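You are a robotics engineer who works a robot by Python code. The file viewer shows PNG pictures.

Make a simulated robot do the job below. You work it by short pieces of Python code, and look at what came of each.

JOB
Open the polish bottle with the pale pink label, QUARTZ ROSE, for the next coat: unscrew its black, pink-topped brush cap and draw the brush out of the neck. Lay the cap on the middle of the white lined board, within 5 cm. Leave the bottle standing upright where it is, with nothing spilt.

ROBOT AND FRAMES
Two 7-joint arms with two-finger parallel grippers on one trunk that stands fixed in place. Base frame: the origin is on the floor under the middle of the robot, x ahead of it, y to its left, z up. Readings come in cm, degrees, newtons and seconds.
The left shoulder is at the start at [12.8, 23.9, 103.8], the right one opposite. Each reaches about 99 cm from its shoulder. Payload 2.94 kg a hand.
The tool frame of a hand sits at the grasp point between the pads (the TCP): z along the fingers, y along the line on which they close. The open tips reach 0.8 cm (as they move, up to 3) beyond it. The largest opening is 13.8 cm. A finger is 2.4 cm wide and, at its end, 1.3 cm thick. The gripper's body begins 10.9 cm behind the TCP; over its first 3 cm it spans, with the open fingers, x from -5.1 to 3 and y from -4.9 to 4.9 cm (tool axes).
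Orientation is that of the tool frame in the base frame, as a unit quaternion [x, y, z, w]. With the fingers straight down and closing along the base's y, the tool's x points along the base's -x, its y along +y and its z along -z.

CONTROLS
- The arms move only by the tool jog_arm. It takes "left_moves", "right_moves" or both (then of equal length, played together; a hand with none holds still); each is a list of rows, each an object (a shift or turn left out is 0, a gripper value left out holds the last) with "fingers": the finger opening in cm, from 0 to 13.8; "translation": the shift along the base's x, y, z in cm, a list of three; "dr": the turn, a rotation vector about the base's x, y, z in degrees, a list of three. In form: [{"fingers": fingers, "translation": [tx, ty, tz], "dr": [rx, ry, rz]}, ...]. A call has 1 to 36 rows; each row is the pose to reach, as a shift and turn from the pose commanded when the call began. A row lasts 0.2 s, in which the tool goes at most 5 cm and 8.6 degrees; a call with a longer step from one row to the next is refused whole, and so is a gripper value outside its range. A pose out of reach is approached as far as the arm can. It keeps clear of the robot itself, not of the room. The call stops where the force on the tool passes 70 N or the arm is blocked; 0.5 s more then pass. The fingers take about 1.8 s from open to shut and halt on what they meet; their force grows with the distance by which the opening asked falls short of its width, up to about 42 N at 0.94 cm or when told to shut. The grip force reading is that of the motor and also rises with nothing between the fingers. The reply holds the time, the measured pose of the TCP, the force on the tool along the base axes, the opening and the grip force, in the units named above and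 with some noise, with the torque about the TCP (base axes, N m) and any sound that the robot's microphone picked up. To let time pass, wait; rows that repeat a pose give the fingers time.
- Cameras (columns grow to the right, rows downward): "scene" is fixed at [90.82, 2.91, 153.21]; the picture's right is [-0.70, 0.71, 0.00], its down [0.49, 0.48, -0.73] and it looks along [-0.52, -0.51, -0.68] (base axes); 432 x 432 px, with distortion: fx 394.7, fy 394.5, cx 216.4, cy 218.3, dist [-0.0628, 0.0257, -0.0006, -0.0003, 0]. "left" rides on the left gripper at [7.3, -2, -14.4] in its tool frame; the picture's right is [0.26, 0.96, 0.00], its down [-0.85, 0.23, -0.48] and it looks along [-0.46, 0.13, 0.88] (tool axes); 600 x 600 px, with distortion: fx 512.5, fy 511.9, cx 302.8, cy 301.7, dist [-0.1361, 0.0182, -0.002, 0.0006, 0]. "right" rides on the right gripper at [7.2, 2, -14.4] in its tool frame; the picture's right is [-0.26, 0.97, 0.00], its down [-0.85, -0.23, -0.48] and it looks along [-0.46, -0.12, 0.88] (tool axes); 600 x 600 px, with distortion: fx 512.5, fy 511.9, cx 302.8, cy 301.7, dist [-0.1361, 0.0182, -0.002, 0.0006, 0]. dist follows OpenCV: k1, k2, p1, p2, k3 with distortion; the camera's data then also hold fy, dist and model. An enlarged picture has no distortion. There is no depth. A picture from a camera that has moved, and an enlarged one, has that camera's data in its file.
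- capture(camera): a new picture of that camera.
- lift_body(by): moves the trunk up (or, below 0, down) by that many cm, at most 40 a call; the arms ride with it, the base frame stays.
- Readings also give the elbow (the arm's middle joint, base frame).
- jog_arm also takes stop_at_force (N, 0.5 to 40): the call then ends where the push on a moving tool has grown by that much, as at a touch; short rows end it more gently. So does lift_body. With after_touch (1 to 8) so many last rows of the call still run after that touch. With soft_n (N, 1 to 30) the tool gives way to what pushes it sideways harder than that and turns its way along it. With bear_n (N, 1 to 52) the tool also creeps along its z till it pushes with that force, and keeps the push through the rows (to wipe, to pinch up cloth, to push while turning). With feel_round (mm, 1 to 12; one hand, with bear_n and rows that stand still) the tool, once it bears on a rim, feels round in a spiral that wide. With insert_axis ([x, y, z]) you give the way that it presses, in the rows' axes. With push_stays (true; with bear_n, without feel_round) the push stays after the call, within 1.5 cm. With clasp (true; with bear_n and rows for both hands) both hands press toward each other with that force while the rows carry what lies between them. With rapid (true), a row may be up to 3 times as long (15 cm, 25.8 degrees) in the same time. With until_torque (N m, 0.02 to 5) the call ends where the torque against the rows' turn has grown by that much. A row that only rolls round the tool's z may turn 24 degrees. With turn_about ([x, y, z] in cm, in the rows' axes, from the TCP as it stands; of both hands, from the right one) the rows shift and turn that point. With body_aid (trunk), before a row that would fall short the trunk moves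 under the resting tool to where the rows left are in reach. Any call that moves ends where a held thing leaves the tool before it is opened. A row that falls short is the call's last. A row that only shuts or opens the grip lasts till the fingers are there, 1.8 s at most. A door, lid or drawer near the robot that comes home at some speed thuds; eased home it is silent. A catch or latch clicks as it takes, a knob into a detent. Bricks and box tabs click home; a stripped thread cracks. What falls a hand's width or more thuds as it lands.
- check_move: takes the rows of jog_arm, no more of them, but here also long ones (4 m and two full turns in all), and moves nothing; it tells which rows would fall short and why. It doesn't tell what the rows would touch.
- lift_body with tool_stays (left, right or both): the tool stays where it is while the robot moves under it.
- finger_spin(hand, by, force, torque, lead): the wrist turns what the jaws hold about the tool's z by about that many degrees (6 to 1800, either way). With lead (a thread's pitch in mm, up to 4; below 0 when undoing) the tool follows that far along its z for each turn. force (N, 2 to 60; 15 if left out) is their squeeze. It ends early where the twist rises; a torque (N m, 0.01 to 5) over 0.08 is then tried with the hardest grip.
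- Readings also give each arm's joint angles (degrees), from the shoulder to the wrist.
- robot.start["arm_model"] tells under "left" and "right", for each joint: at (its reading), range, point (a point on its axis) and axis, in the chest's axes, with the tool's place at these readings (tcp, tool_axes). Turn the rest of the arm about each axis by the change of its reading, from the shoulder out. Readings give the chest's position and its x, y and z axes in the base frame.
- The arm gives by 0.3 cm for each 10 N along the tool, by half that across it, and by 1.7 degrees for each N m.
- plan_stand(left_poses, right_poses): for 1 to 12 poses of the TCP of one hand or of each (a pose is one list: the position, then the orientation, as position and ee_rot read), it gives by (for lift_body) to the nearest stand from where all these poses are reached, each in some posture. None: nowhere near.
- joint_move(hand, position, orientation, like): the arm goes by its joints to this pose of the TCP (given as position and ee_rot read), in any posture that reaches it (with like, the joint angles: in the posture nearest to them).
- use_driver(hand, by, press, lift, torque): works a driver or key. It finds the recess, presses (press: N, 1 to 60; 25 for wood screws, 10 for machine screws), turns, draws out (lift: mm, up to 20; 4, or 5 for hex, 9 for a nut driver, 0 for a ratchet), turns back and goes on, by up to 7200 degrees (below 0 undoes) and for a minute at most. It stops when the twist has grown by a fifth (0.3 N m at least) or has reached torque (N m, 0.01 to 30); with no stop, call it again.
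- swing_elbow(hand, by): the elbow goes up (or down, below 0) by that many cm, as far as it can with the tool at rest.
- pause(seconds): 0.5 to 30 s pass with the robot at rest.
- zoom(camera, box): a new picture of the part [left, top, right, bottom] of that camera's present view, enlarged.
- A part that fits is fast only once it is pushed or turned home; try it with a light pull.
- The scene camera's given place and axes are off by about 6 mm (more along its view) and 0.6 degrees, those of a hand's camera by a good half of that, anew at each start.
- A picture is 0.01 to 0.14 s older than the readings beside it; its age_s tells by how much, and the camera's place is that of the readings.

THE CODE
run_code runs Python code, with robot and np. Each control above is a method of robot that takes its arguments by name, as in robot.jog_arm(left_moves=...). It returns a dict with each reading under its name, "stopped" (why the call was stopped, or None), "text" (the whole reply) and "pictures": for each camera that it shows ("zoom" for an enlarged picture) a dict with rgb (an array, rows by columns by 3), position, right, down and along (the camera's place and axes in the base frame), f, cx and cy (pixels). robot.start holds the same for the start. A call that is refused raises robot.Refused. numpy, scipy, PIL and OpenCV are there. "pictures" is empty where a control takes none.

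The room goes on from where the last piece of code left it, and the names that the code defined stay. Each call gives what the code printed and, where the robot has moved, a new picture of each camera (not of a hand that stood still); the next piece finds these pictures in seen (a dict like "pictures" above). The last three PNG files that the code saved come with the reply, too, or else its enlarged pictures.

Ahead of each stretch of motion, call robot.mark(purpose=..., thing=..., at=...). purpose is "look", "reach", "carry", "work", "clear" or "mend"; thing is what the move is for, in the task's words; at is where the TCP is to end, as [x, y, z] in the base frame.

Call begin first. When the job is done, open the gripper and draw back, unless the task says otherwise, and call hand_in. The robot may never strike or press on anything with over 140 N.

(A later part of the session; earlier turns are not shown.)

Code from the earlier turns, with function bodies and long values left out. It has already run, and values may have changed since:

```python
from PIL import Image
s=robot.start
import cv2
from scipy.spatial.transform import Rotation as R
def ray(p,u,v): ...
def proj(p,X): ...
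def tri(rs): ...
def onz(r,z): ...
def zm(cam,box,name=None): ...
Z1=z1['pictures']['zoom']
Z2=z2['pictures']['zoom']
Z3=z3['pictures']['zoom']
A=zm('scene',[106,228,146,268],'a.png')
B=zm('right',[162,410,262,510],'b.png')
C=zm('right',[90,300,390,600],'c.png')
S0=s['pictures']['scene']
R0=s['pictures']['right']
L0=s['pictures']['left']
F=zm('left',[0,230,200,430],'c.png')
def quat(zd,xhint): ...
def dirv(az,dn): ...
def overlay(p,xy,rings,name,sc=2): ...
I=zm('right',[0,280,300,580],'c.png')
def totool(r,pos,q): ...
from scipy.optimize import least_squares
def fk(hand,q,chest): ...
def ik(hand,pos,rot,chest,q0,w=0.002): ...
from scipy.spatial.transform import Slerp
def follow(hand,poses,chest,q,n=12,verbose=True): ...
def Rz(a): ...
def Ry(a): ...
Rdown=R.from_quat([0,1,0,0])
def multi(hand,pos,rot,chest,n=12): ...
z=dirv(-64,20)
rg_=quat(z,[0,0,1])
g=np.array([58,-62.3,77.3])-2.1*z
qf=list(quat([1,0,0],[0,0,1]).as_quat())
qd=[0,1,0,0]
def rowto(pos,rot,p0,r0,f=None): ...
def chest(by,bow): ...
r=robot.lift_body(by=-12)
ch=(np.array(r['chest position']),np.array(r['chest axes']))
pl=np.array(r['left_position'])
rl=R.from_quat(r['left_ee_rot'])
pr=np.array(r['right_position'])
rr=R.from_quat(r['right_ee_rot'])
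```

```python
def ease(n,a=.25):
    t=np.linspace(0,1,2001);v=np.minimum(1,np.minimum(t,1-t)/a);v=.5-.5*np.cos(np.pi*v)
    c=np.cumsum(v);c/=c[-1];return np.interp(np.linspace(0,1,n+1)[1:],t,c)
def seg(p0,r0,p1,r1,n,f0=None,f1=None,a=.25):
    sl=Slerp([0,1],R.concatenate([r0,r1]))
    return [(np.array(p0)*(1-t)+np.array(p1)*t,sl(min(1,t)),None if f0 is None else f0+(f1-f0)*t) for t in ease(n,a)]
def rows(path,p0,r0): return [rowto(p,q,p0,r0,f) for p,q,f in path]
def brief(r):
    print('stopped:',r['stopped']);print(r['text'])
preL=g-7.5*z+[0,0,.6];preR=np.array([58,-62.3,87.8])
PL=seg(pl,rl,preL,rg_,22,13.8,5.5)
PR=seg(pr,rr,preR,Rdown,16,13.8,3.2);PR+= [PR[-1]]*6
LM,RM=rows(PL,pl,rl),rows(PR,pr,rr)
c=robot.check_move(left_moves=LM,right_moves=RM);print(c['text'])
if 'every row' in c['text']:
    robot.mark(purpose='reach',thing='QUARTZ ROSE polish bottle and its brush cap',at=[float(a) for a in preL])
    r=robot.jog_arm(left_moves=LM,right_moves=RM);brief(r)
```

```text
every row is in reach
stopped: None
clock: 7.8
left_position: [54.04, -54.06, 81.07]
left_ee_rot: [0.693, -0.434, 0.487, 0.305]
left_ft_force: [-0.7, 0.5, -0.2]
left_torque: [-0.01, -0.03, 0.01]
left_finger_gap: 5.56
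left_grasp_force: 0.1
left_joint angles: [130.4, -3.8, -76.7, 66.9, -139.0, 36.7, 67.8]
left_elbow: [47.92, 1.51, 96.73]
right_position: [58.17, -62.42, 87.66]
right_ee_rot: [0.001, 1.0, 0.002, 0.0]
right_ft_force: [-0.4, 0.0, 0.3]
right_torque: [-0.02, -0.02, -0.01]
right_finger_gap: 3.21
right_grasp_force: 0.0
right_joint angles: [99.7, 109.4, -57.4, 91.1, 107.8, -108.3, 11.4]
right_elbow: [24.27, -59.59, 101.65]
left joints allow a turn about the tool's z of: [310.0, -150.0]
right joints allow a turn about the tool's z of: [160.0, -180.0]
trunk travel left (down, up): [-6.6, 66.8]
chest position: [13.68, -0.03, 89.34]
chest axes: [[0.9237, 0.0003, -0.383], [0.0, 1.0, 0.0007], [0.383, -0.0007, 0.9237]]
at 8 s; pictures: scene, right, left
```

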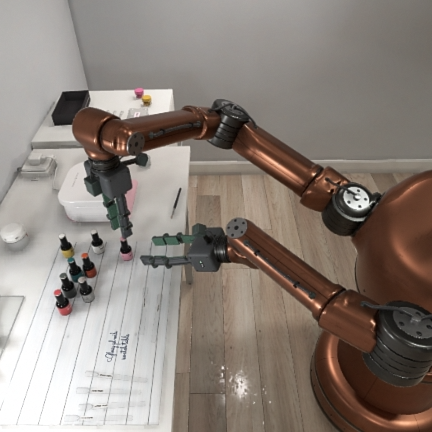

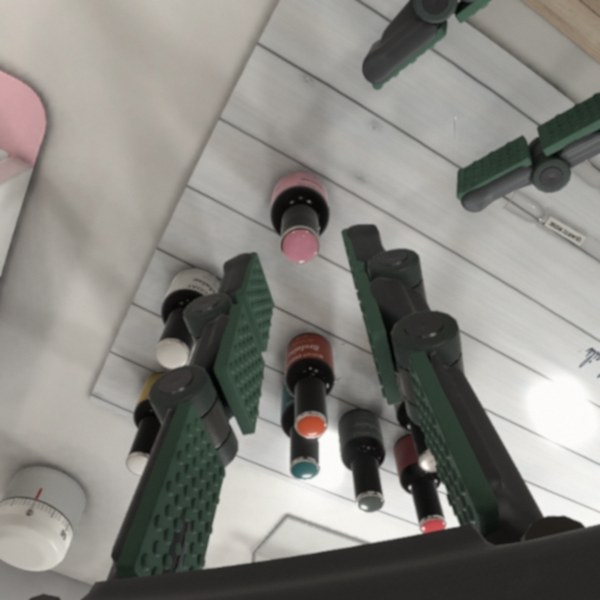

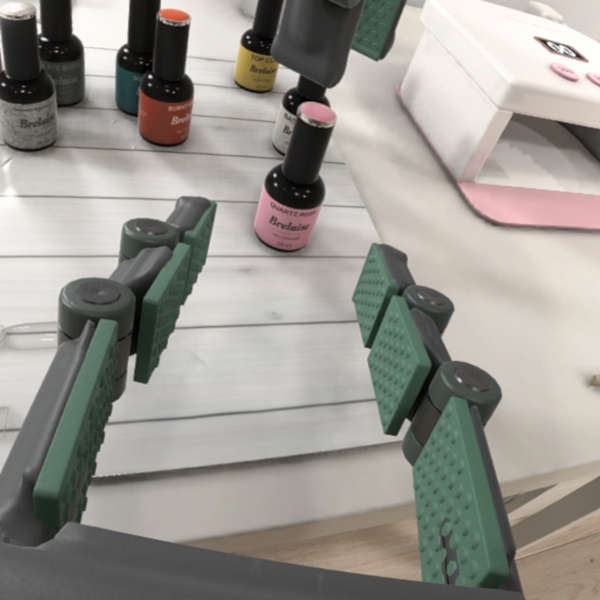

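```python
r2=r;R2=seen['right'];L2=seen['left'];S2=seen['scene']
def gam(p,name,g=.6,sc=1):
    im=p['rgb']
    if sc!=1: im=cv2.resize(im,None,fx=sc,fy=sc,interpolation=cv2.INTER_CUBIC)
    Image.fromarray((255*(im/255.)**g).astype(np.uint8)).save(name)
A2=zm('right',[215,160,395,340]);gam(A2,'a.png')
B2=zm('left',[160,0,440,280]);gam(B2,'b.png')
C2=zm('scene',[100,205,172,277]);gam(C2,'c.png',sc=2)
```

```text
at 8 s; pictures: a.png, b.png, c.png
```

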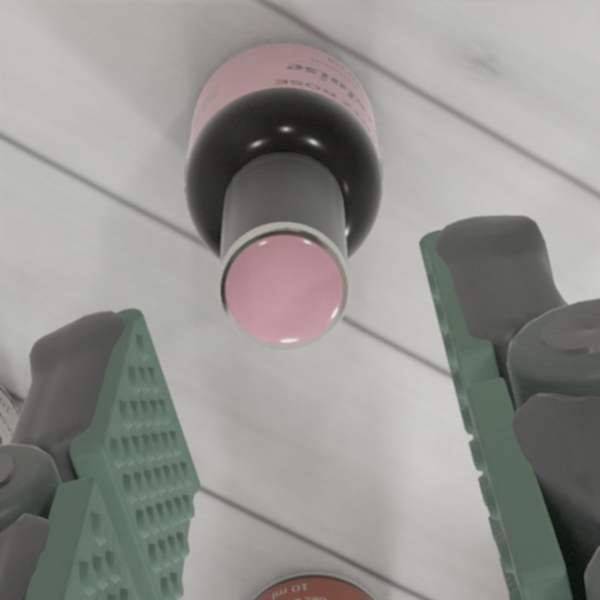

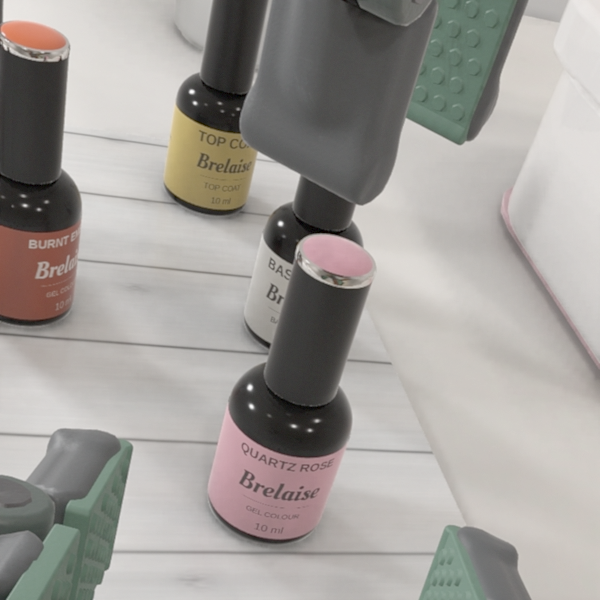

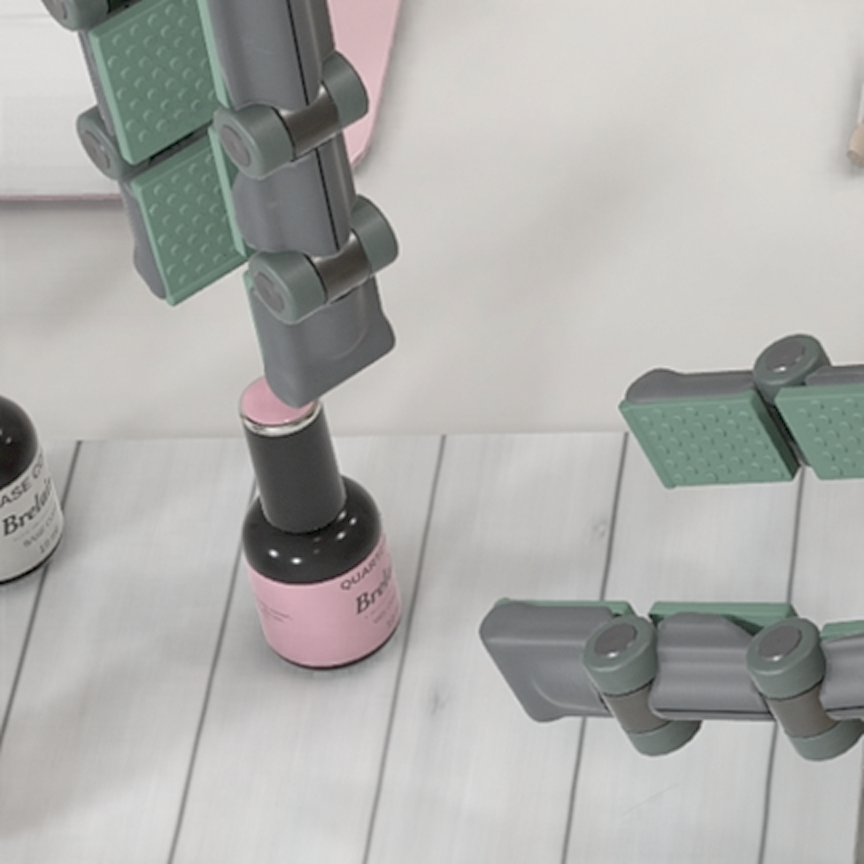

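```python
D2=zm('right',[345,30,545,230]);gam(D2,'a.png')
E2=zm('right',[80,240,400,560]);gam(E2,'b.png',g=.9)
F2=zm('left',[0,0,240,240]);gam(F2,'c.png',g=.9)
```

```text
at 8 s; pictures: a.png, b.png, c.png
```

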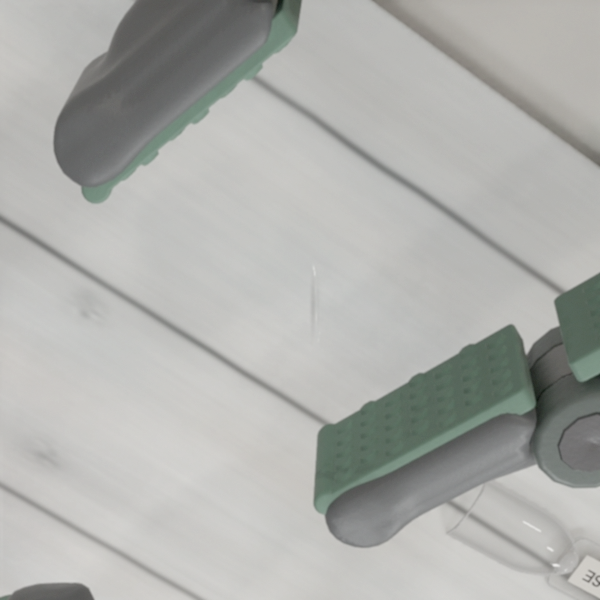

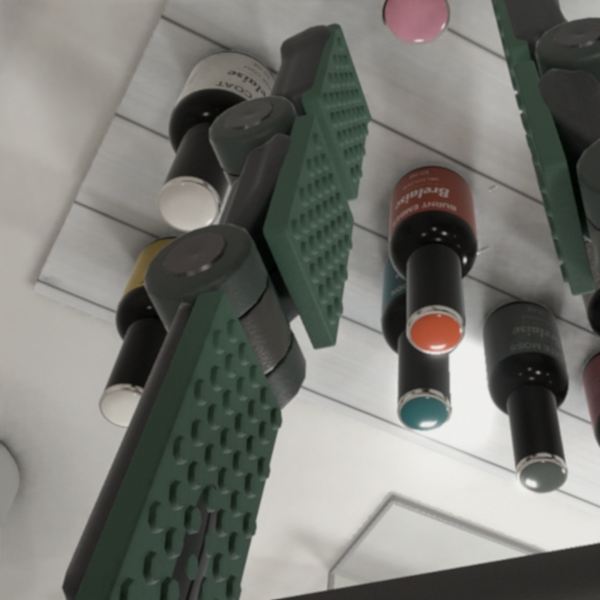

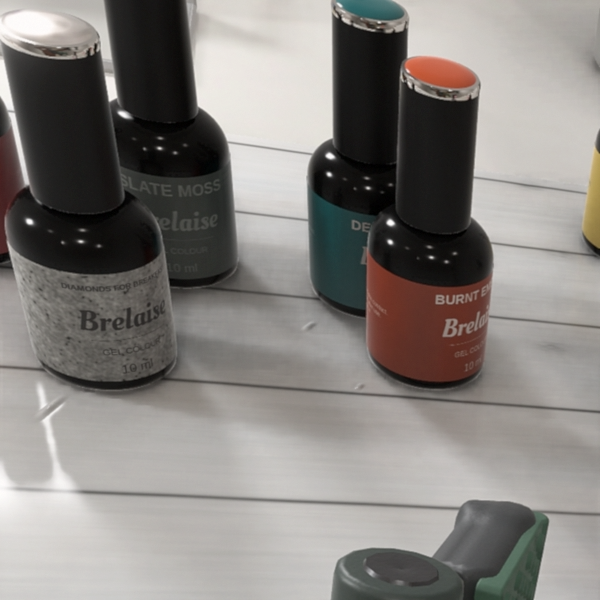

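```python
def corr(p,c):
    Rm=np.stack([p['right'],p['down'],p['along']],1)
    R2_=Rm@R.from_rotvec(np.radians(c[3:])).as_matrix()
    q=dict(p);q['position']=p['position']+Rm@c[:3];q['right'],q['down'],q['along']=R2_.T
    return q
h2=lambda u,v:((u+.5)/2-.5,(v+.5)/2-.5)
obs=[('pink','s',A,(186,112)),('pink','r',B,(261,429)),('pink','r',A2,(284.5,289)),('pink','l',B2,(336.5,256)),
('orange','s',Z1,(178,157.5)),('orange','r',Z2,(309,421.5)),('orange','r',E2,(435.5,331.5)),('orange','l',F2,(440,73)),
('base','s',Z1,(214,65.5)),('base','r',Z2,(115,342)),('base','r',E2,(188.5,205)),
('top','s',Z1,(88.5,80.5)),('top','r',Z2,(70,471)),
('teal','s',Z1,(124,175)),('teal','r',E2,(424.5,412)),('teal','l',F2,(371,10)),
('moss','s',Z1,(93,236)),('moss','r',E2,(542,475)),
('glit','s',Z1,(166,251)),('glit','l',F2,(50,30)),
('c1','s',Z3,(350,47.5)),('c1','r',C,(262,49)),('c2','s',Z1,(82,106)),('c2','r',C,(55,410)),('c2','r',E2,(34,292)),
('lab','s',Z1,(408,338)),('lab','r',C,(533,271)),('lab','r',R2,(566,231)),
('knot','s',C2,h2(601,531)),('knot','r',D2,(89,305)),('knot2','s',C2,h2(438,703)),('knot2','r',D2,(45,455)),('knot2','l',L2,(273,316)),
('c3','s',Z3,(318,412)),('c3','l',F,(228,289))]
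# pad corners: (hand, reading, sx, sy, tipkey, cam, pic, uv)
fobs=[('right',r2,1,-1,0,'r',A2,(139,310)),('right',r2,-1,-1,0,'r',A2,(200,487)),('right',r2,1,1,0,'r',A2,(419,238)),
('right',r2,1,-1,0,'l',B2,(462,145)),('right',r2,-1,-1,0,'s',C2,h2(174,305)),
('left',r2,1,-1,1,'l',B2,(133,442)),('left',r2,1,1,1,'l',B2,(447,525)),('left',r2,-1,1,1,'l',L2,(352,297)),
('left',r2,1,1,1,'s',C2,h2(619,407)),('left',r2,-1,1,1,'s',C2,h2(669,488)),('left',r2,1,-1,1,'s',C2,h2(501,598)),
('left',r2,1,1,1,'r',D2,(98,205)),('left',r2,1,-1,1,'r',D2,(314,505)),('left',r2,-1,-1,1,'r',D2,(319,428)),
('right',s,1,-1,2,'r',I,(251,60)),('right',s,-1,-1,2,'r',I,(303,157)),('right',s,1,1,2,'r',R0,(504,214)),('right',s,-1,1,2,'r',R0,(509,278)),
('left',s,1,-1,2,'l',L0,(76,191)),('left',s,-1,-1,2,'l',L0,(72,261)),('left',s,1,1,2,'l',L0,(496,297)),('left',s,-1,1,2,'l',L0,(467,353))]
names=sorted({o[0] for o in obs});X0=[tri([ray(o[2],*o[3]) for o in obs if o[0]==n])[0] for n in names]
ci={'s':0,'r':1,'l':2}
caps=['pink','orange','base','top','teal','moss','glit'];flat=['c1','c2','c3','knot','knot2']
def res(x):
    cs=x[:18].reshape(3,6);tips=x[18:21];hw,yo=x[21:23];X=dict(zip(names,x[23:].reshape(-1,3)));out=[]
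    def e(P,c,p,uv,sig):
        pc=corr(p,cs[ci[c]]);d=np.linalg.norm(P-pc['position'])
        return (proj(pc,P)[0]-uv)*d/p['f']/np.hypot(sig,d/p['f']*1.0)
    for n,c,p,uv in obs: out+=list(e(X[n],c,p,uv,.04 if n in caps else .08))
    for h,rd,sx,sy,k,c,p,uv in fobs:
        P=np.array(rd[h+'_position'])+R.from_quat(rd[h+'_ee_rot']).apply([sx*hw,sy*(rd[h+'_finger_gap']/2+yo),tips[k]])
        out+=list(e(P,c,p,uv,.04))
    out+=list((cs/np.array([[.5,.5,.8,.5,.5,.5],[.3]*6,[.3]*6])).ravel())
    for grp in (caps,flat):
        zz=np.array([X[n][2] for n in grp]);out+=list((zz-zz.mean())/.03)
    out+=[(hw-1.17)/.05,yo/.1,(tips[2]-.8)/.08]
    return np.array(out)
o=least_squares(res,np.r_[np.zeros(18),3,3,.8,1.2,0,np.ravel(X0)],loss='soft_l1')
CS=o.x[:18].reshape(3,6);print(CS,o.x[18:23]);X=dict(zip(names,o.x[23:].reshape(-1,3)));print(X);print(np.abs(res(o.x)).max(),res(o.x).std())
print(res(o.x)[:8],res(o.x)[2*len(obs):2*len(obs)+2*len(fobs)])
cc=lambda p,c:corr(p,CS[ci[c]])
zt=X['pink'][2];zb=X['knot'][2]
rings=[(zb,1.5),(zb+2.9,1.5),(zt-3.1,.9),(zt,.85)]
overlay(cc(B2,'l'),X['pink'][:2],rings,'a.png',1.5);overlay(cc(A2,'r'),X['pink'][:2],rings,'b.png',1.5)
```

```text
[[-0.09 -0.16  0.51 -0.08 -0.28  0.09]
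 [-0.28 -0.46 -0.45 -0.05  0.34 -0.39]
 [ 0.56  0.17  0.4  -0.13 -0.09 -0.09]] [2.99 2.82 0.8  1.19 0.03]
{'base': array([ 62.02, -70.02,  82.1 ]), 'c1': array([ 45.62, -58.28,  75.11]), 'c2': array([ 68.07, -80.37,  75.11]), 'c3': array([ 79.34, -24.24,  75.12]), 'glit': array([ 72.57, -58.69,  82.1 ]), 'knot': array([ 54.78, -57.72,  75.12]), 'knot2': array([ 57.86, -59.16,  75.11]), 'lab': array([ 63.92, -48.04,  75.12]), 'moss': array([ 74.99, -62.78,  82.1 ]), 'orange': array([ 68.12, -64.64,  82.11]), 'pink': array([ 58.19, -62.59,  82.11]), 'teal': array([ 71.19, -65.79,  82.1 ]), 'top': array([ 68.59, -74.73,  82.1 ])}
29.9983048946617 3.4910472151264704
[-0.29  0.21  0.41 -0.26 -0.02  0.42  0.86  0.18] [-1.22  0.   -2.05 -0.03 -1.33  1.05 -1.27 -0.33 -0.72  1.22  2.74 -0.42
  2.31 -1.03  1.86  0.98  0.7   0.13 -0.74  0.03  0.31 -1.06 -0.25 -1.44
 -0.28 -2.42 -0.45  0.53  2.53 -1.15  1.39 -0.88  2.74  1.16  2.69  1.09
 -0.26  0.39 -0.66 -0.32 -0.73  0.02 -0.55  0.8 ]
at 8 s; pictures: a.png, b.png
```

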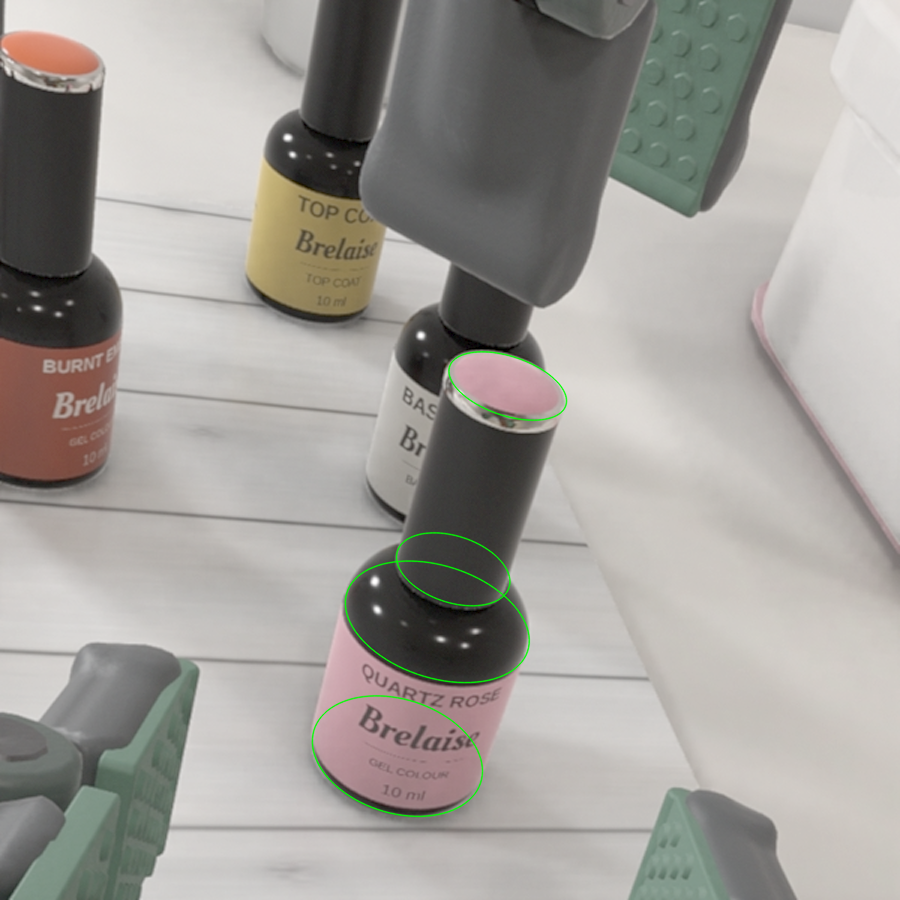

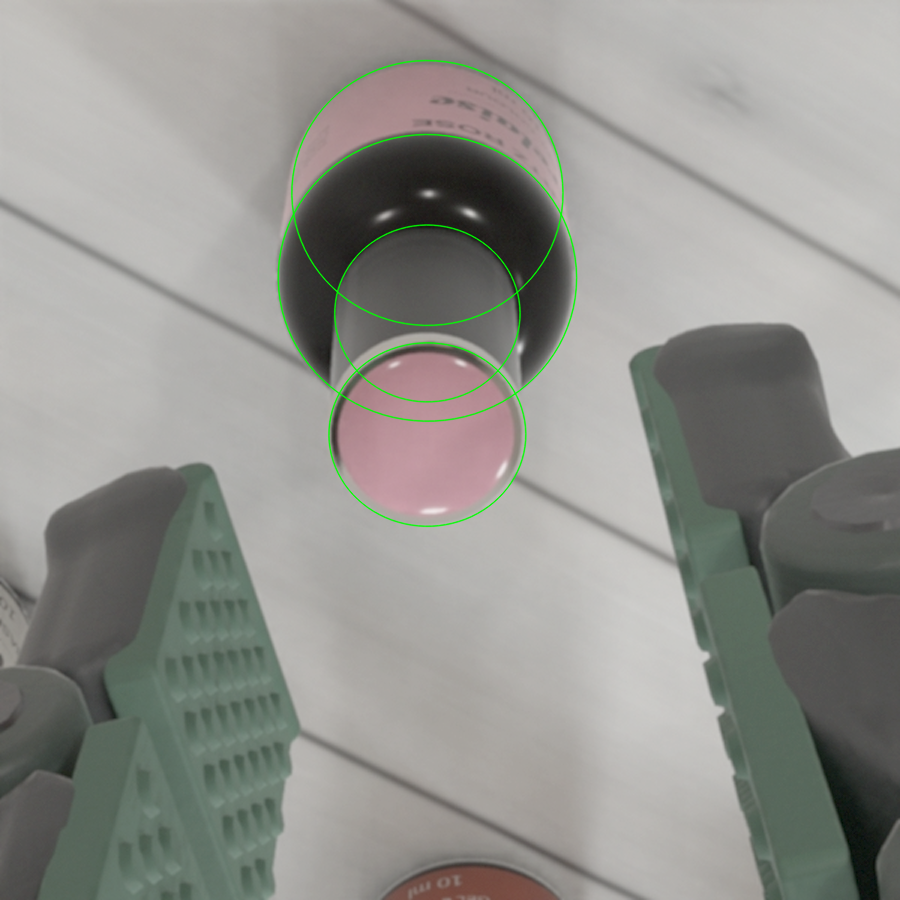

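```python
rs=res(o.x);print([(obs[i//2][0],obs[i//2][1],round(v,1)) for i,v in enumerate(rs[:2*len(obs)]) if abs(v)>2.5])
obs=[a for a in obs if not(a[0]=='knot2' and a[1]=='l')]
o=least_squares(res,o.x,loss='soft_l1');CS=o.x[:18].reshape(3,6);X=dict(zip(names,o.x[23:].reshape(-1,3)))
print(CS,X['pink'],X['knot'],np.abs(res(o.x)).max())
bx=X['pink'][:2];zb=X['knot'][2]
assert np.linalg.norm(bx-[58.19,-62.59])<.15 and abs(zb-75.11)<.15
def pose(r,h):return np.array(r[h+'_position']),R.from_quat(r[h+'_ee_rot'])
pl,rl=pose(r,'left');pr,rr=pose(r,'right')
gL=np.r_[bx,zb+1.95]-2.2*z;gR=np.r_[bx,zb+8.1]
PL=seg(pl,rg_,gL,rg_,9,5.5,4.2,a=.45)+[(gL,rg_,3.4),(gL,rg_,1.8)]
PR=seg(pr,Rdown,gR,Rdown,9,3.2,3.2,a=.45);PR+=[PR[-1]]*2
LM,RM=rows(PL,pl,rg_),rows(PR,pr,Rdown)
c=robot.check_move(left_moves=LM,right_moves=RM);print(c['text'])
if 'every row' in c['text']:
    robot.mark(purpose='reach',thing='QUARTZ ROSE polish bottle and its brush cap',at=[float(a) for a in gL])
    r=robot.jog_arm(left_moves=LM,right_moves=RM);brief(r);print(gL,gR)
```

```text
[('c2', 'r', np.float64(-2.6)), ('knot', 's', np.float64(30.0)), ('knot', 'r', np.float64(-7.8)), ('knot2', 'l', np.float64(-12.0)), ('knot2', 'l', np.float64(-23.9))]
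[[-0.06 -0.14  0.49 -0.07 -0.3   0.1 ]
 [-0.29 -0.46 -0.44 -0.07  0.36 -0.36]
 [ 0.57  0.17  0.36 -0.16 -0.06 -0.1 ]] [ 58.19 -62.6   82.11] [ 54.78 -57.72  75.16] 29.69858254148978
every row is in reach
stopped: None
clock: 11.0
left_position: [57.28, -60.95, 77.93]
left_ee_rot: [0.692, -0.435, 0.489, 0.305]
left_ft_force: [-1.1, 0.3, -1.0]
left_mean force: [0.1, -0.15, 0.01]
left_torque: [0.05, 0.01, -0.02]
left_finger_gap: 2.89
left_grasp_force: 35.4
left_joint angles: [129.0, -18.3, -77.9, 36.1, -123.9, 22.8, 46.7]
left_elbow: [42.74, -4.8, 92.63]
right_position: [58.02, -62.59, 83.25]
right_ee_rot: [0.001, 1.0, 0.002, 0.0]
right_ft_force: [0.0, -1.2, -0.9]
right_mean force: [-0.04, 0.11, 0.03]
right_torque: [0.0, 0.01, 0.02]
right_finger_gap: 3.21
right_grasp_force: 0.1
right_joint angles: [95.3, 111.6, -60.3, 95.0, 108.7, -100.7, 11.1]
right_elbow: [22.92, -59.69, 101.65]
left joints allow a turn about the tool's z of: [230.0, -150.0]
right joints allow a turn about the tool's z of: [160.0, -180.0]
trunk travel left (down, up): [-6.6, 66.8]
chest position: [13.86, -0.04, 89.52]
chest axes: [[0.9237, 0.0004, -0.3831], [0.0, 1.0, 0.001], [0.3831, -0.0009, 0.9237]]
[ 57.29 -60.74  77.87] [ 58.19 -62.6   83.26]
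at 11 s; pictures: scene, right, left
```

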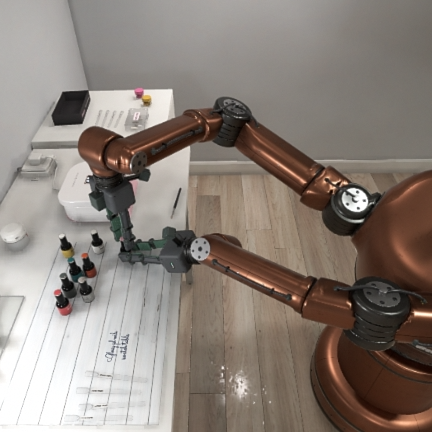

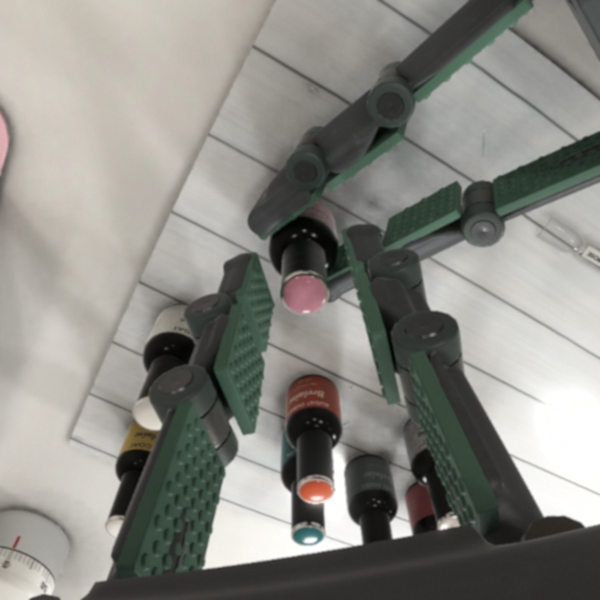

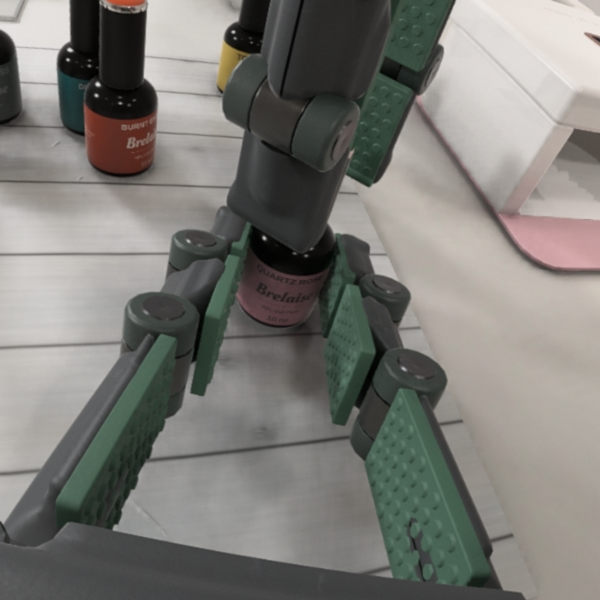

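```python
r3=r
A3=zm('right',[215,160,395,340]);gam(A3,'a.png')
B3=zm('left',[180,130,400,350]);gam(B3,'b.png')
C3=zm('scene',[100,205,172,277]);gam(C3,'c.png',sc=2)
for i in range(3):
    c=robot.capture(camera='right');print(c['text'],c['pictures']['right']['position'])
print(A3['position'],seen['right']['position'],A2['position'],R2['position'])
```

```text
taken [ 50.81 -60.59  97.73]
taken [ 50.81 -60.59  97.73]
taken [ 50.81 -60.59  97.73]
[ 50.81 -60.59  97.73] [ 50.81 -60.59  97.73] [ 50.84 -60.36 102.26] [ 50.84 -60.36 102.26]
at 11 s; pictures: a.png, b.png, c.png
```

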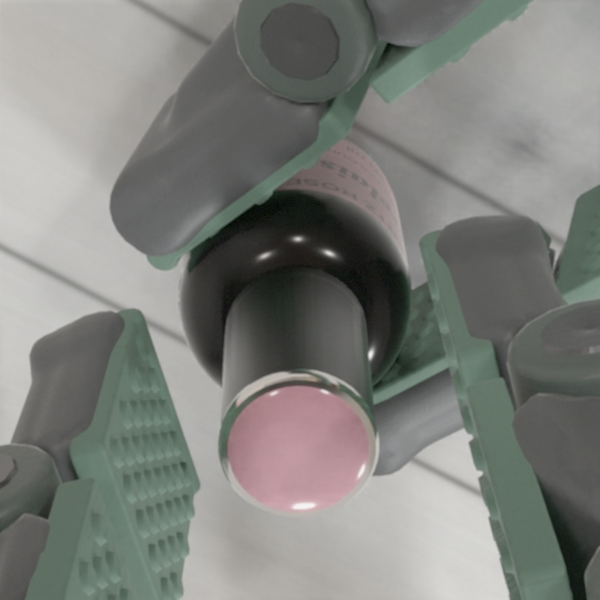

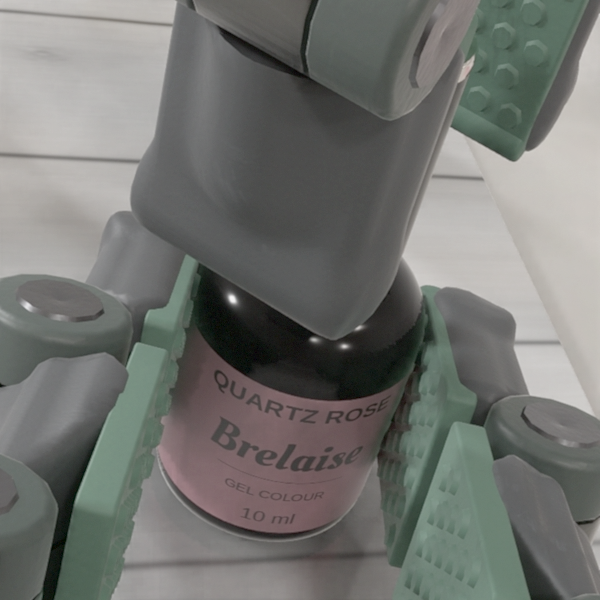

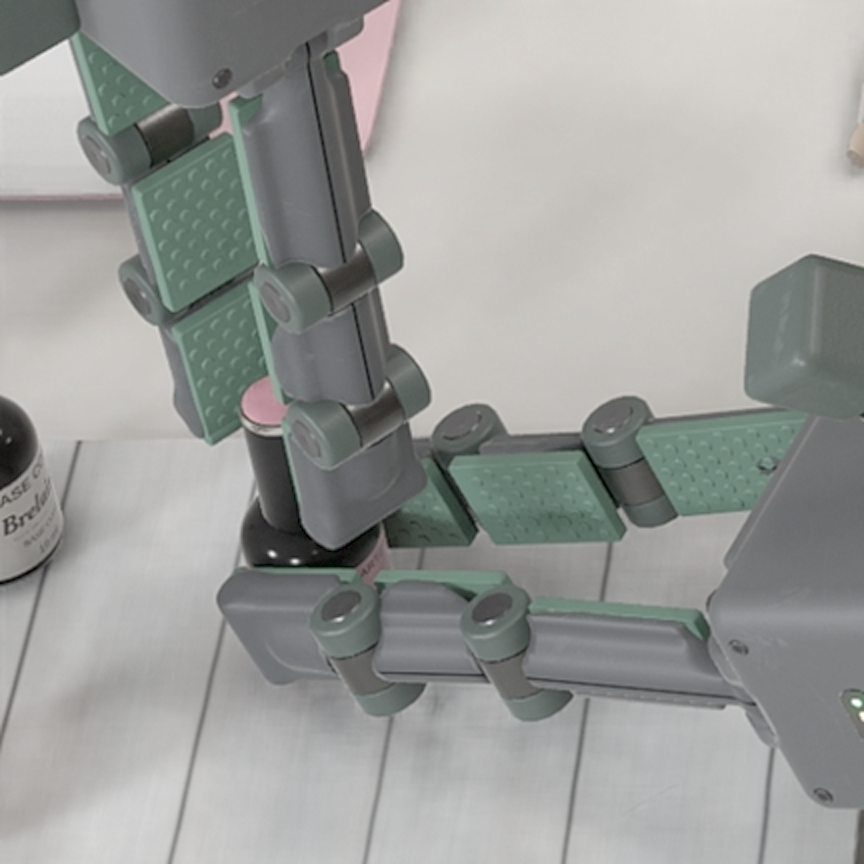

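```python
def camR(p):return R.from_matrix(np.stack([p['right'],p['down'],p['along']],1))
MOUNT={}
for h,lst in (('right',[(s,R0),(r2,R2),(r3,A3)]),('left',[(s,L0),(r2,L2),(r3,B3)])):
    Rs=R.concatenate([R.from_quat(a[h+'_ee_rot']).inv()*camR(p) for a,p in lst]).mean()
    ts=np.array([(camR(p)*Rs.inv()).inv().apply(p['position']-a[h+'_position']) for a,p in lst]);print(h,ts,ts.mean(0))
    MOUNT[h]=(Rs,np.array([7.25,1.97 if h=='right' else -1.97,-14.42]))
def tpose(h,p):
    Rt=camR(p)*MOUNT[h][0].inv();return p['position']-Rt.apply(MOUNT[h][1]),Rt
def clean(rd,pr_,pl_):
    d=dict(rd)
    for h,p in (('right',pr_),('left',pl_)):
        a,b=tpose(h,p);d[h+'_position']=a;d[h+'_ee_rot']=b.as_quat()
    return d
sc_,r2c,r3c=clean(s,R0,L0),clean(r2,R2,L2),clean(r3,A3,B3)
fobs=[(a[0],sc_ if a[1] is s else r2c)+a[2:] for a in fobs]
fobs+=[('right',r3c,1,-1,0,'l',B3,(517,163)),('right',r3c,-1,-1,0,'s',C3,h2(211,445))]
obs=[a for a in obs if not(a[0]=='knot' and a[1]=='s')]+[('orange','r',seen['right'],(316,490.5)),('teal','r',seen['right'],(307.5,536))]
o=least_squares(res,o.x,loss='soft_l1');CS=o.x[:18].reshape(3,6);X=dict(zip(names,o.x[23:].reshape(-1,3)))
print(CS,o.x[18:23],X['pink'],X['knot2'],np.abs(res(o.x)).max(),res(o.x).std())
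zb=X['knot2'][2];zt=X['pink'][2]
capc=onz(ray(cc(A3,'r'),299.5,447),zt);print('cap',capc,'tcp',r3c['right_position'],r3c['right_ee_rot'].round(4).tolist(),r3c['left_position'])
rings=[(zb,1.5),(zb+2.9,1.5),(zt-3.1,.88),(zt,.83)]
overlay(cc(A3,'r'),capc[:2],rings,'a.png',1.5);overlay(cc(B3,'l'),capc[:2],rings,'b.png',1.5)
```

```text
right [[  7.29   1.88 -14.56]
 [  7.33   2.08 -14.6 ]
 [  7.21   2.03 -14.47]] [  7.28   2.   -14.54]
left [[  7.31  -1.95 -14.31]
 [  7.27  -2.08 -14.46]
 [  7.05  -2.26 -14.56]] [  7.21  -2.1  -14.44]
[[-0.04 -0.39  0.38 -0.26 -0.27  0.28]
 [-0.32 -0.43 -0.59 -0.07  0.52 -0.12]
 [ 0.59  0.08  0.41 -0.2  -0.12 -0.07]] [3.04 2.79 0.8  1.19 0.03] [ 58.2  -62.57  82.15] [ 57.98 -59.08  75.01] 3.2772584532651736 0.7574668635700402
cap [ 58.14 -62.62  82.15] tcp [ 58.06 -62.53  83.31] [-0.0007, -1.0, -0.0015, -0.0001] [ 57.46 -60.64  77.79]
at 11 s; pictures: a.png, b.png
```

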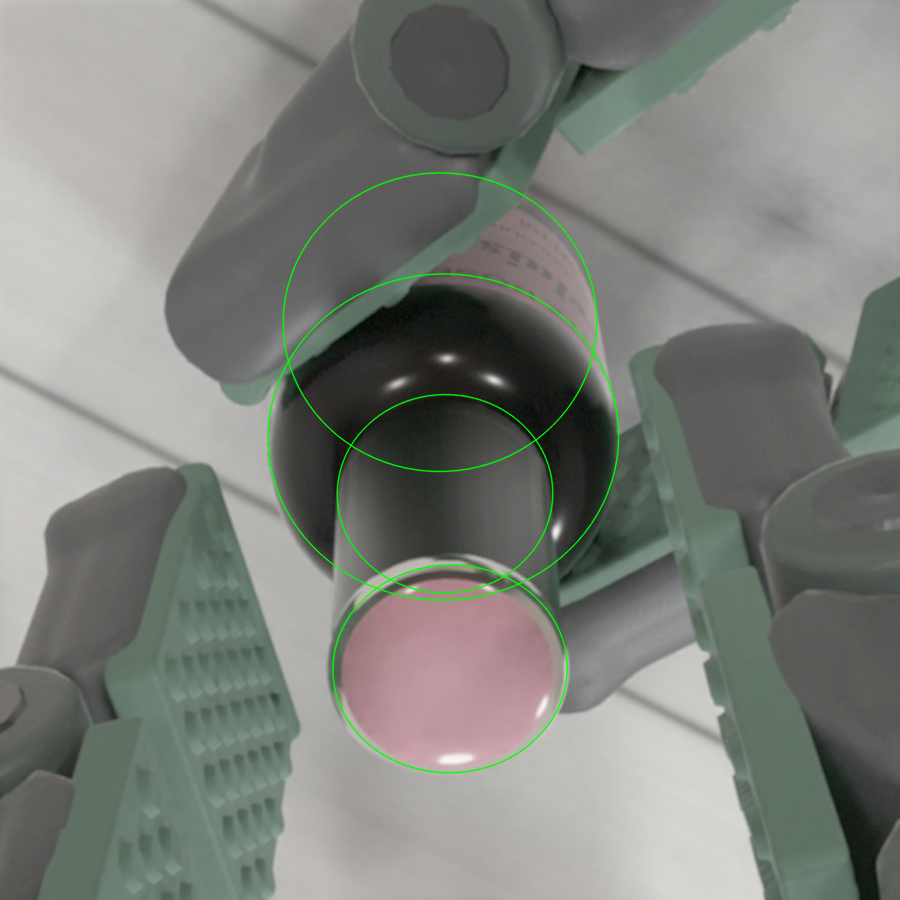

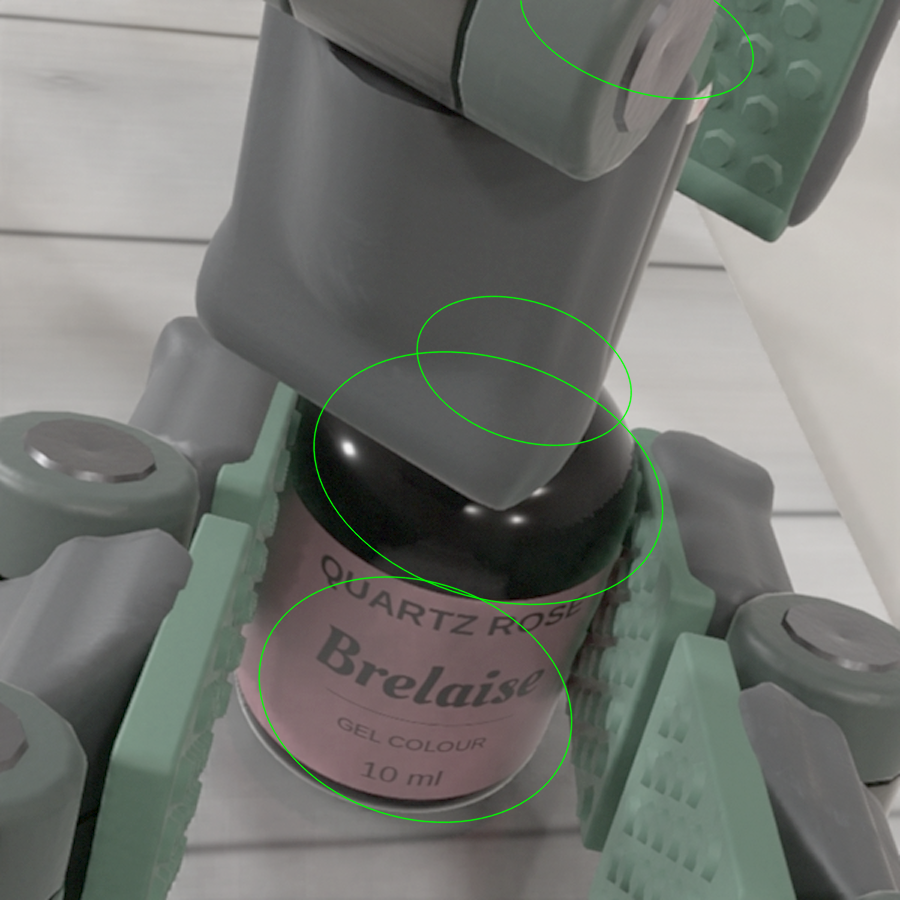

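```python
robot.mark(purpose='work',thing='unscrew the brush cap of the QUARTZ ROSE bottle',at=[58.15,-62.6,83.6])
r=robot.jog_arm(right_moves=[{'translation':[.09,-.05,0],'fingers':2.4},{'translation':[.09,-.05,0],'fingers':1.2}])
print({k:r[k] for k in r if k.startswith('right_') or k=='stopped'})
if r['stopped'] is None and 1.4<r['right_finger_gap']<1.9:
    r=robot.finger_spin(hand='right',by=-1080,force=30,torque=0.6,lead=-2.2);brief(r)
```

```text
{'stopped': None, 'right_position': [58.17, -62.66, 83.31], 'right_ee_rot': [0.001, 1.0, 0.002, -0.001], 'right_ft_force': [-1.4, -1.9, -0.6], 'right_torque': [-0.07, 0.02, 0.02], 'right_finger_gap': 1.72, 'right_grasp_force': 17.1, 'right_joint angles': [95.3, 111.4, -60.2, 94.6, 108.5, -100.9, 11.0], 'right_elbow': [23.24, -59.72, 101.48]}
stopped: it has come off its thread and is still held
clock: 34.4
left_position: [57.22, -60.72, 78.12]
left_ee_rot: [0.691, -0.436, 0.489, 0.305]
left_ft_force: [-1.2, 0.0, -0.1]
left_torque: [0.01, 0.01, -0.02]
left_finger_gap: 2.79
left_grasp_force: 38.0
left_joint angles: [129.2, -18.2, -77.8, 36.6, -124.2, 23.1, 47.1]
left_elbow: [42.76, -4.73, 92.77]
right_position: [58.16, -62.62, 84.2]
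right_ee_rot: [0.985, -0.174, 0.002, 0.006]
right_ft_force: [0.2, 0.9, -0.6]
right_torque: [0.0, 0.0, -0.02]
right_finger_gap: 1.72
right_grasp_force: 41.7
right_joint angles: [68.2, 111.3, -32.3, 93.3, 109.0, -101.8, -148.9]
right_elbow: [23.37, -59.39, 101.8]
trunk travel left (down, up): [-6.6, 66.8]
chest position: [13.86, -0.04, 89.52]
chest axes: [[0.9237, 0.0004, -0.3831], [0.0, 1.0, 0.001], [0.3831, -0.0009, 0.9237]]
fingers rolled: -520.0
strokes: 4
stopped: it has come off its thread and is still held
at 34 s; pictures: scene, right
```

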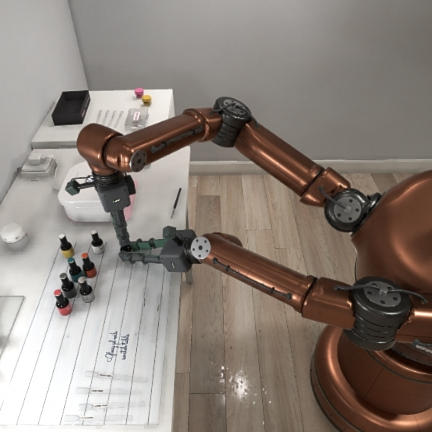

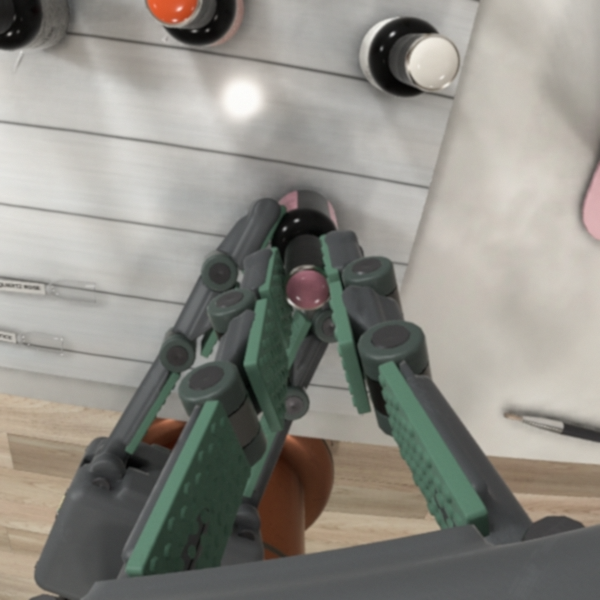

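```python
r4=r
A4=zm('right',[215,160,395,340]);gam(A4,'a.png')
B4=zm('left',[170,90,430,350]);gam(B4,'b.png')
C4=zm('scene',[100,205,172,277]);gam(C4,'c.png',sc=2)
```

```text
at 34 s; pictures: a.png, b.png, c.png
```

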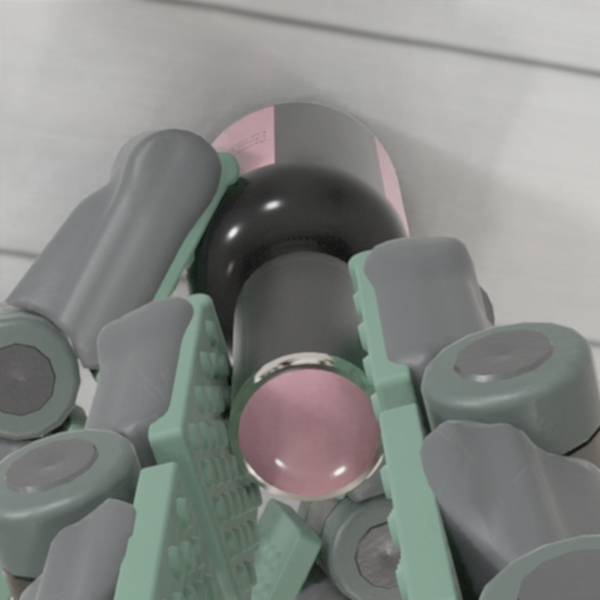

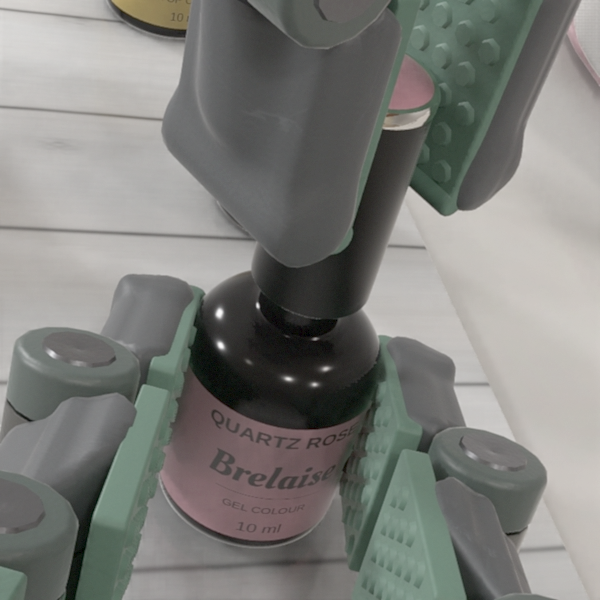

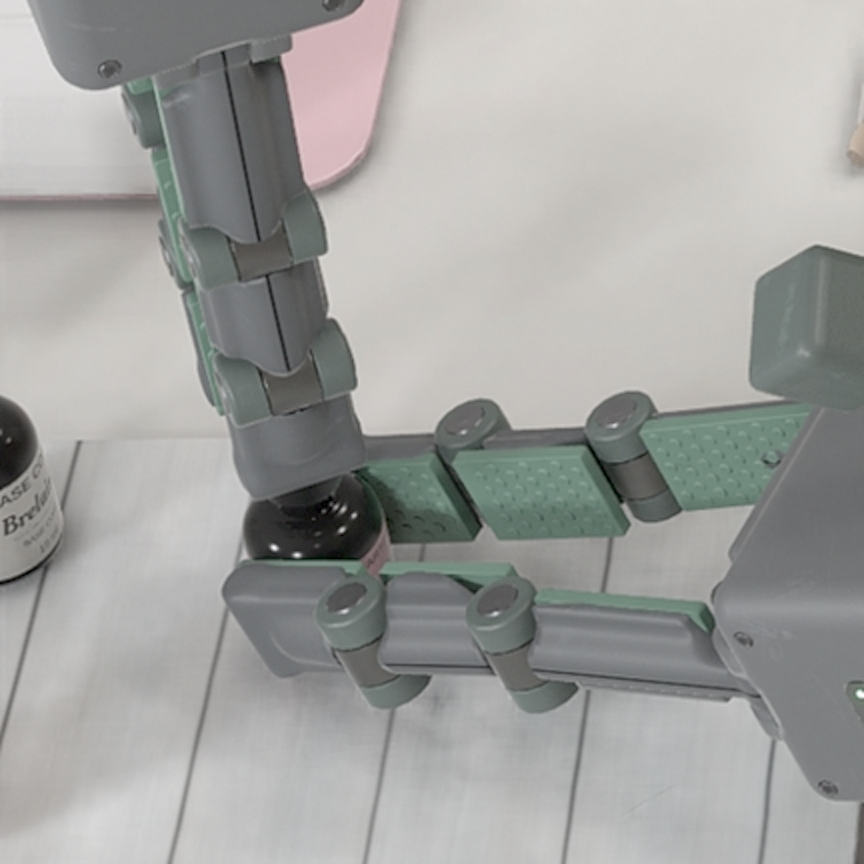

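```python
ch=(np.array(r['chest position']),np.array(r['chest axes']))
print(fk('left',r4['left_joint angles'],ch)[0]-fk('left',r3['left_joint angles'],ch)[0], B4['position']-B3['position'])
def shift(Pa,Pb,box):
    a=cv2.cvtColor(Pa['rgb'],cv2.COLOR_RGB2GRAY);b=cv2.cvtColor(Pb['rgb'],cv2.COLOR_RGB2GRAY)
    a=cv2.resize(a,None,fx=2,fy=2);b=cv2.resize(b,None,fx=2,fy=2)
    l,t,rr_,bb=box;m=cv2.matchTemplate(b[t-20:bb+20,l-20:rr_+20],a[t:bb,l:rr_],cv2.TM_CCOEFF_NORMED)
    return np.array(cv2.minMaxLoc(m)[3])-20,m.max()
print('finger',shift(C3,C4,(230,580,520,700)),'bottle',shift(C3,C4,(240,525,300,560)),shift(C2,C4,(240,525,300,560)))
for d in np.eye(3): print(d,2*(proj(C3,np.array([58,-61,78])+d*.1)-proj(C3,[58,-61,78])))
pr,rr=pose(r,'right');pl,rl=pose(r,'left')
c4=X['c2']+X['c3']-X['c1'];mid=(X['c2']+X['c3'])/2;print('mid',mid,c4,proj(cc(S0,'s'),c4))
up=pr+[0,0,5.8]
for az in (-45,-30,-20):
    zl=dirv(az,18);Rl=quat(zl,[0,0,1]);lay=np.r_[mid[:2]-1.6*dirv(az,0)[:2],75.08+1.6]-3*zl
    print(az);follow('right',[(pr,rr),(up,rr),(lay+[0,0,3],Rl),(lay,Rl)],ch,r['right_joint angles'])
    print(robot.check_move(right_moves=[rowto(up,rr,pr,rr),rowto(lay+[0,0,3],Rl,pr,rr),rowto(lay,Rl,pr,rr)])['text'])
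```

```text
[-0.28 -0.03  0.12] [-0.21  0.04  0.18]
finger (array([ 5, -8]), np.float32(0.9853805)) bottle (array([ 2, -6]), np.float32(0.99518615)) (array([ 1, -6]), np.float32(0.97905165))
[1. 0. 0.] [[-3.79  2.46]]
[0. 1. 0.] [[2.78 2.41]]
[0. 0. 1.] [[-0.71 -3.13]]
mid [ 73.75 -52.37  75.02] [101.81 -46.49  75.02] [[ -6.78 425.05]]
-45
   [ 58.16 -62.62  90.  ] [  78.  107.  -31.   88.  105. -114. -148.] 0.0 0.0 elbow [ 26. -59. 101.]
   [ 70.6  -49.22  80.61] [  64.   93.  -53.  134.   14. -100.  -72.] 0.0 0.0 elbow [ 31. -60.  91.]
   [ 70.6  -49.22  77.61] [  61.   91.  -55.  133.   11. -100.  -70.] 0.0 0.0 elbow [ 32. -60.  90.]
right hand would fall short: row 2, 3 (row 2: the arm would meet the other arm; short by 7.8 cm and 28.0 degrees; the last pose is in reach with the trunk moved by 5.0 cm; with body_aid the robot looks for a place from which the rows are in reach)
-30
   [ 58.16 -62.62  90.  ] [  78.  107.  -31.   88.  105. -114. -148.] 0.0 0.0 elbow [ 26. -59. 101.]
   [ 69.89 -50.14  80.61] [ 64. 111. -65. 137.   7. -72. -65.] 0.0 0.0 elbow [ 24. -60. 100.]
   [ 69.89 -50.14  77.61] [ 62. 108. -67. 136.   3. -73. -62.] 0.0 0.0 elbow [ 25. -60.  98.]
right hand would fall short: row 2, 3 (row 2: the arm would meet the other arm; short by 5.9 cm and 22.0 degrees; the last pose is in reach with the trunk moved by 5.0 cm; with body_aid the robot looks for a place from which the rows are in reach)
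-20
   [ 58.16 -62.62  90.  ] [  78.  107.  -31.   88.  105. -114. -148.] 0.0 0.0 elbow [ 26. -59. 101.]
   [ 69.56 -50.84  80.61] [ 76. 119. -82. 135.  -4. -53. -61.] 0.0 0.0 elbow [ 19. -60. 103.]
   [ 69.56 -50.84  77.61] [ 74. 116. -84. 134.  -9. -55. -57.] 0.0 0.0 elbow [ 20. -60. 101.]
right hand would fall short: row 2, 3 (row 2: the arm would meet the other arm; short by 3.7 cm and 14.0 degrees; the last pose is in reach with the trunk moved by 10.0 cm; with body_aid the robot looks for a place from which the rows are in reach)
at 34 s; pictures: scene
```

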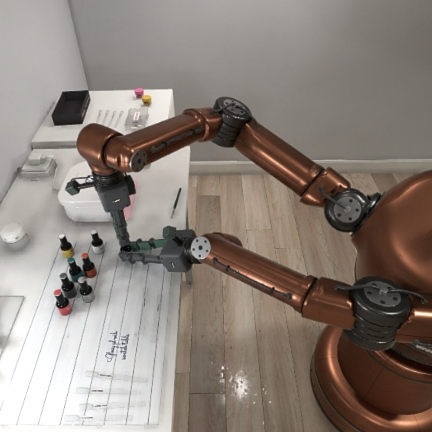

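```python
robot.mark(purpose='work',thing='draw the brush out of the neck',at=[float(a) for a in up])
e_=ease(12,.3)
r=robot.jog_arm(right_moves=[{'translation':[0,0,float(5.8*t)]} for t in e_],left_moves=[{'translation':[float(.06*t),0,float(-.18*t)]} for t in e_],stop_at_force=12)
brief(r);r5=r
B5=zm('left',[140,0,490,350]);gam(B5,'b.png')
C5=zm('scene',[90,200,162,272]);gam(C5,'c.png',sc=2)
A5=zm('right',[215,140,395,320]);gam(A5,'a.png')
```

```text
stopped: None
clock: 37.5
left_position: [57.2, -60.8, 77.93]
left_ee_rot: [0.692, -0.435, 0.489, 0.304]
left_ft_force: [0.8, 0.0, 0.1]
left_torque: [-0.02, -0.03, -0.02]
left_finger_gap: 2.79
left_grasp_force: 37.8
left_joint angles: [129.1, -18.2, -77.9, 36.6, -124.3, 23.0, 47.1]
left_elbow: [42.58, -4.81, 92.86]
right_position: [58.21, -62.75, 90.04]
right_ee_rot: [0.985, -0.174, 0.001, 0.007]
right_ft_force: [-0.4, -0.1, -1.2]
right_torque: [0.01, 0.03, -0.02]
right_finger_gap: 1.72
right_grasp_force: 42.0
right_joint angles: [75.1, 105.9, -26.2, 87.7, 104.5, -115.2, -148.0]
right_elbow: [25.85, -59.78, 100.35]
left joints allow a turn about the tool's z of: [230.0, -150.0]
right joints allow a turn about the tool's z of: [320.0, -20.0]
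trunk travel left (down, up): [-6.6, 66.8]
chest position: [13.86, -0.04, 89.52]
chest axes: [[0.9237, 0.0004, -0.3831], [0.0, 1.0, 0.0009], [0.3831, -0.0009, 0.9237]]
at 39 s; pictures: scene, right, b.png, c.png, a.png
```

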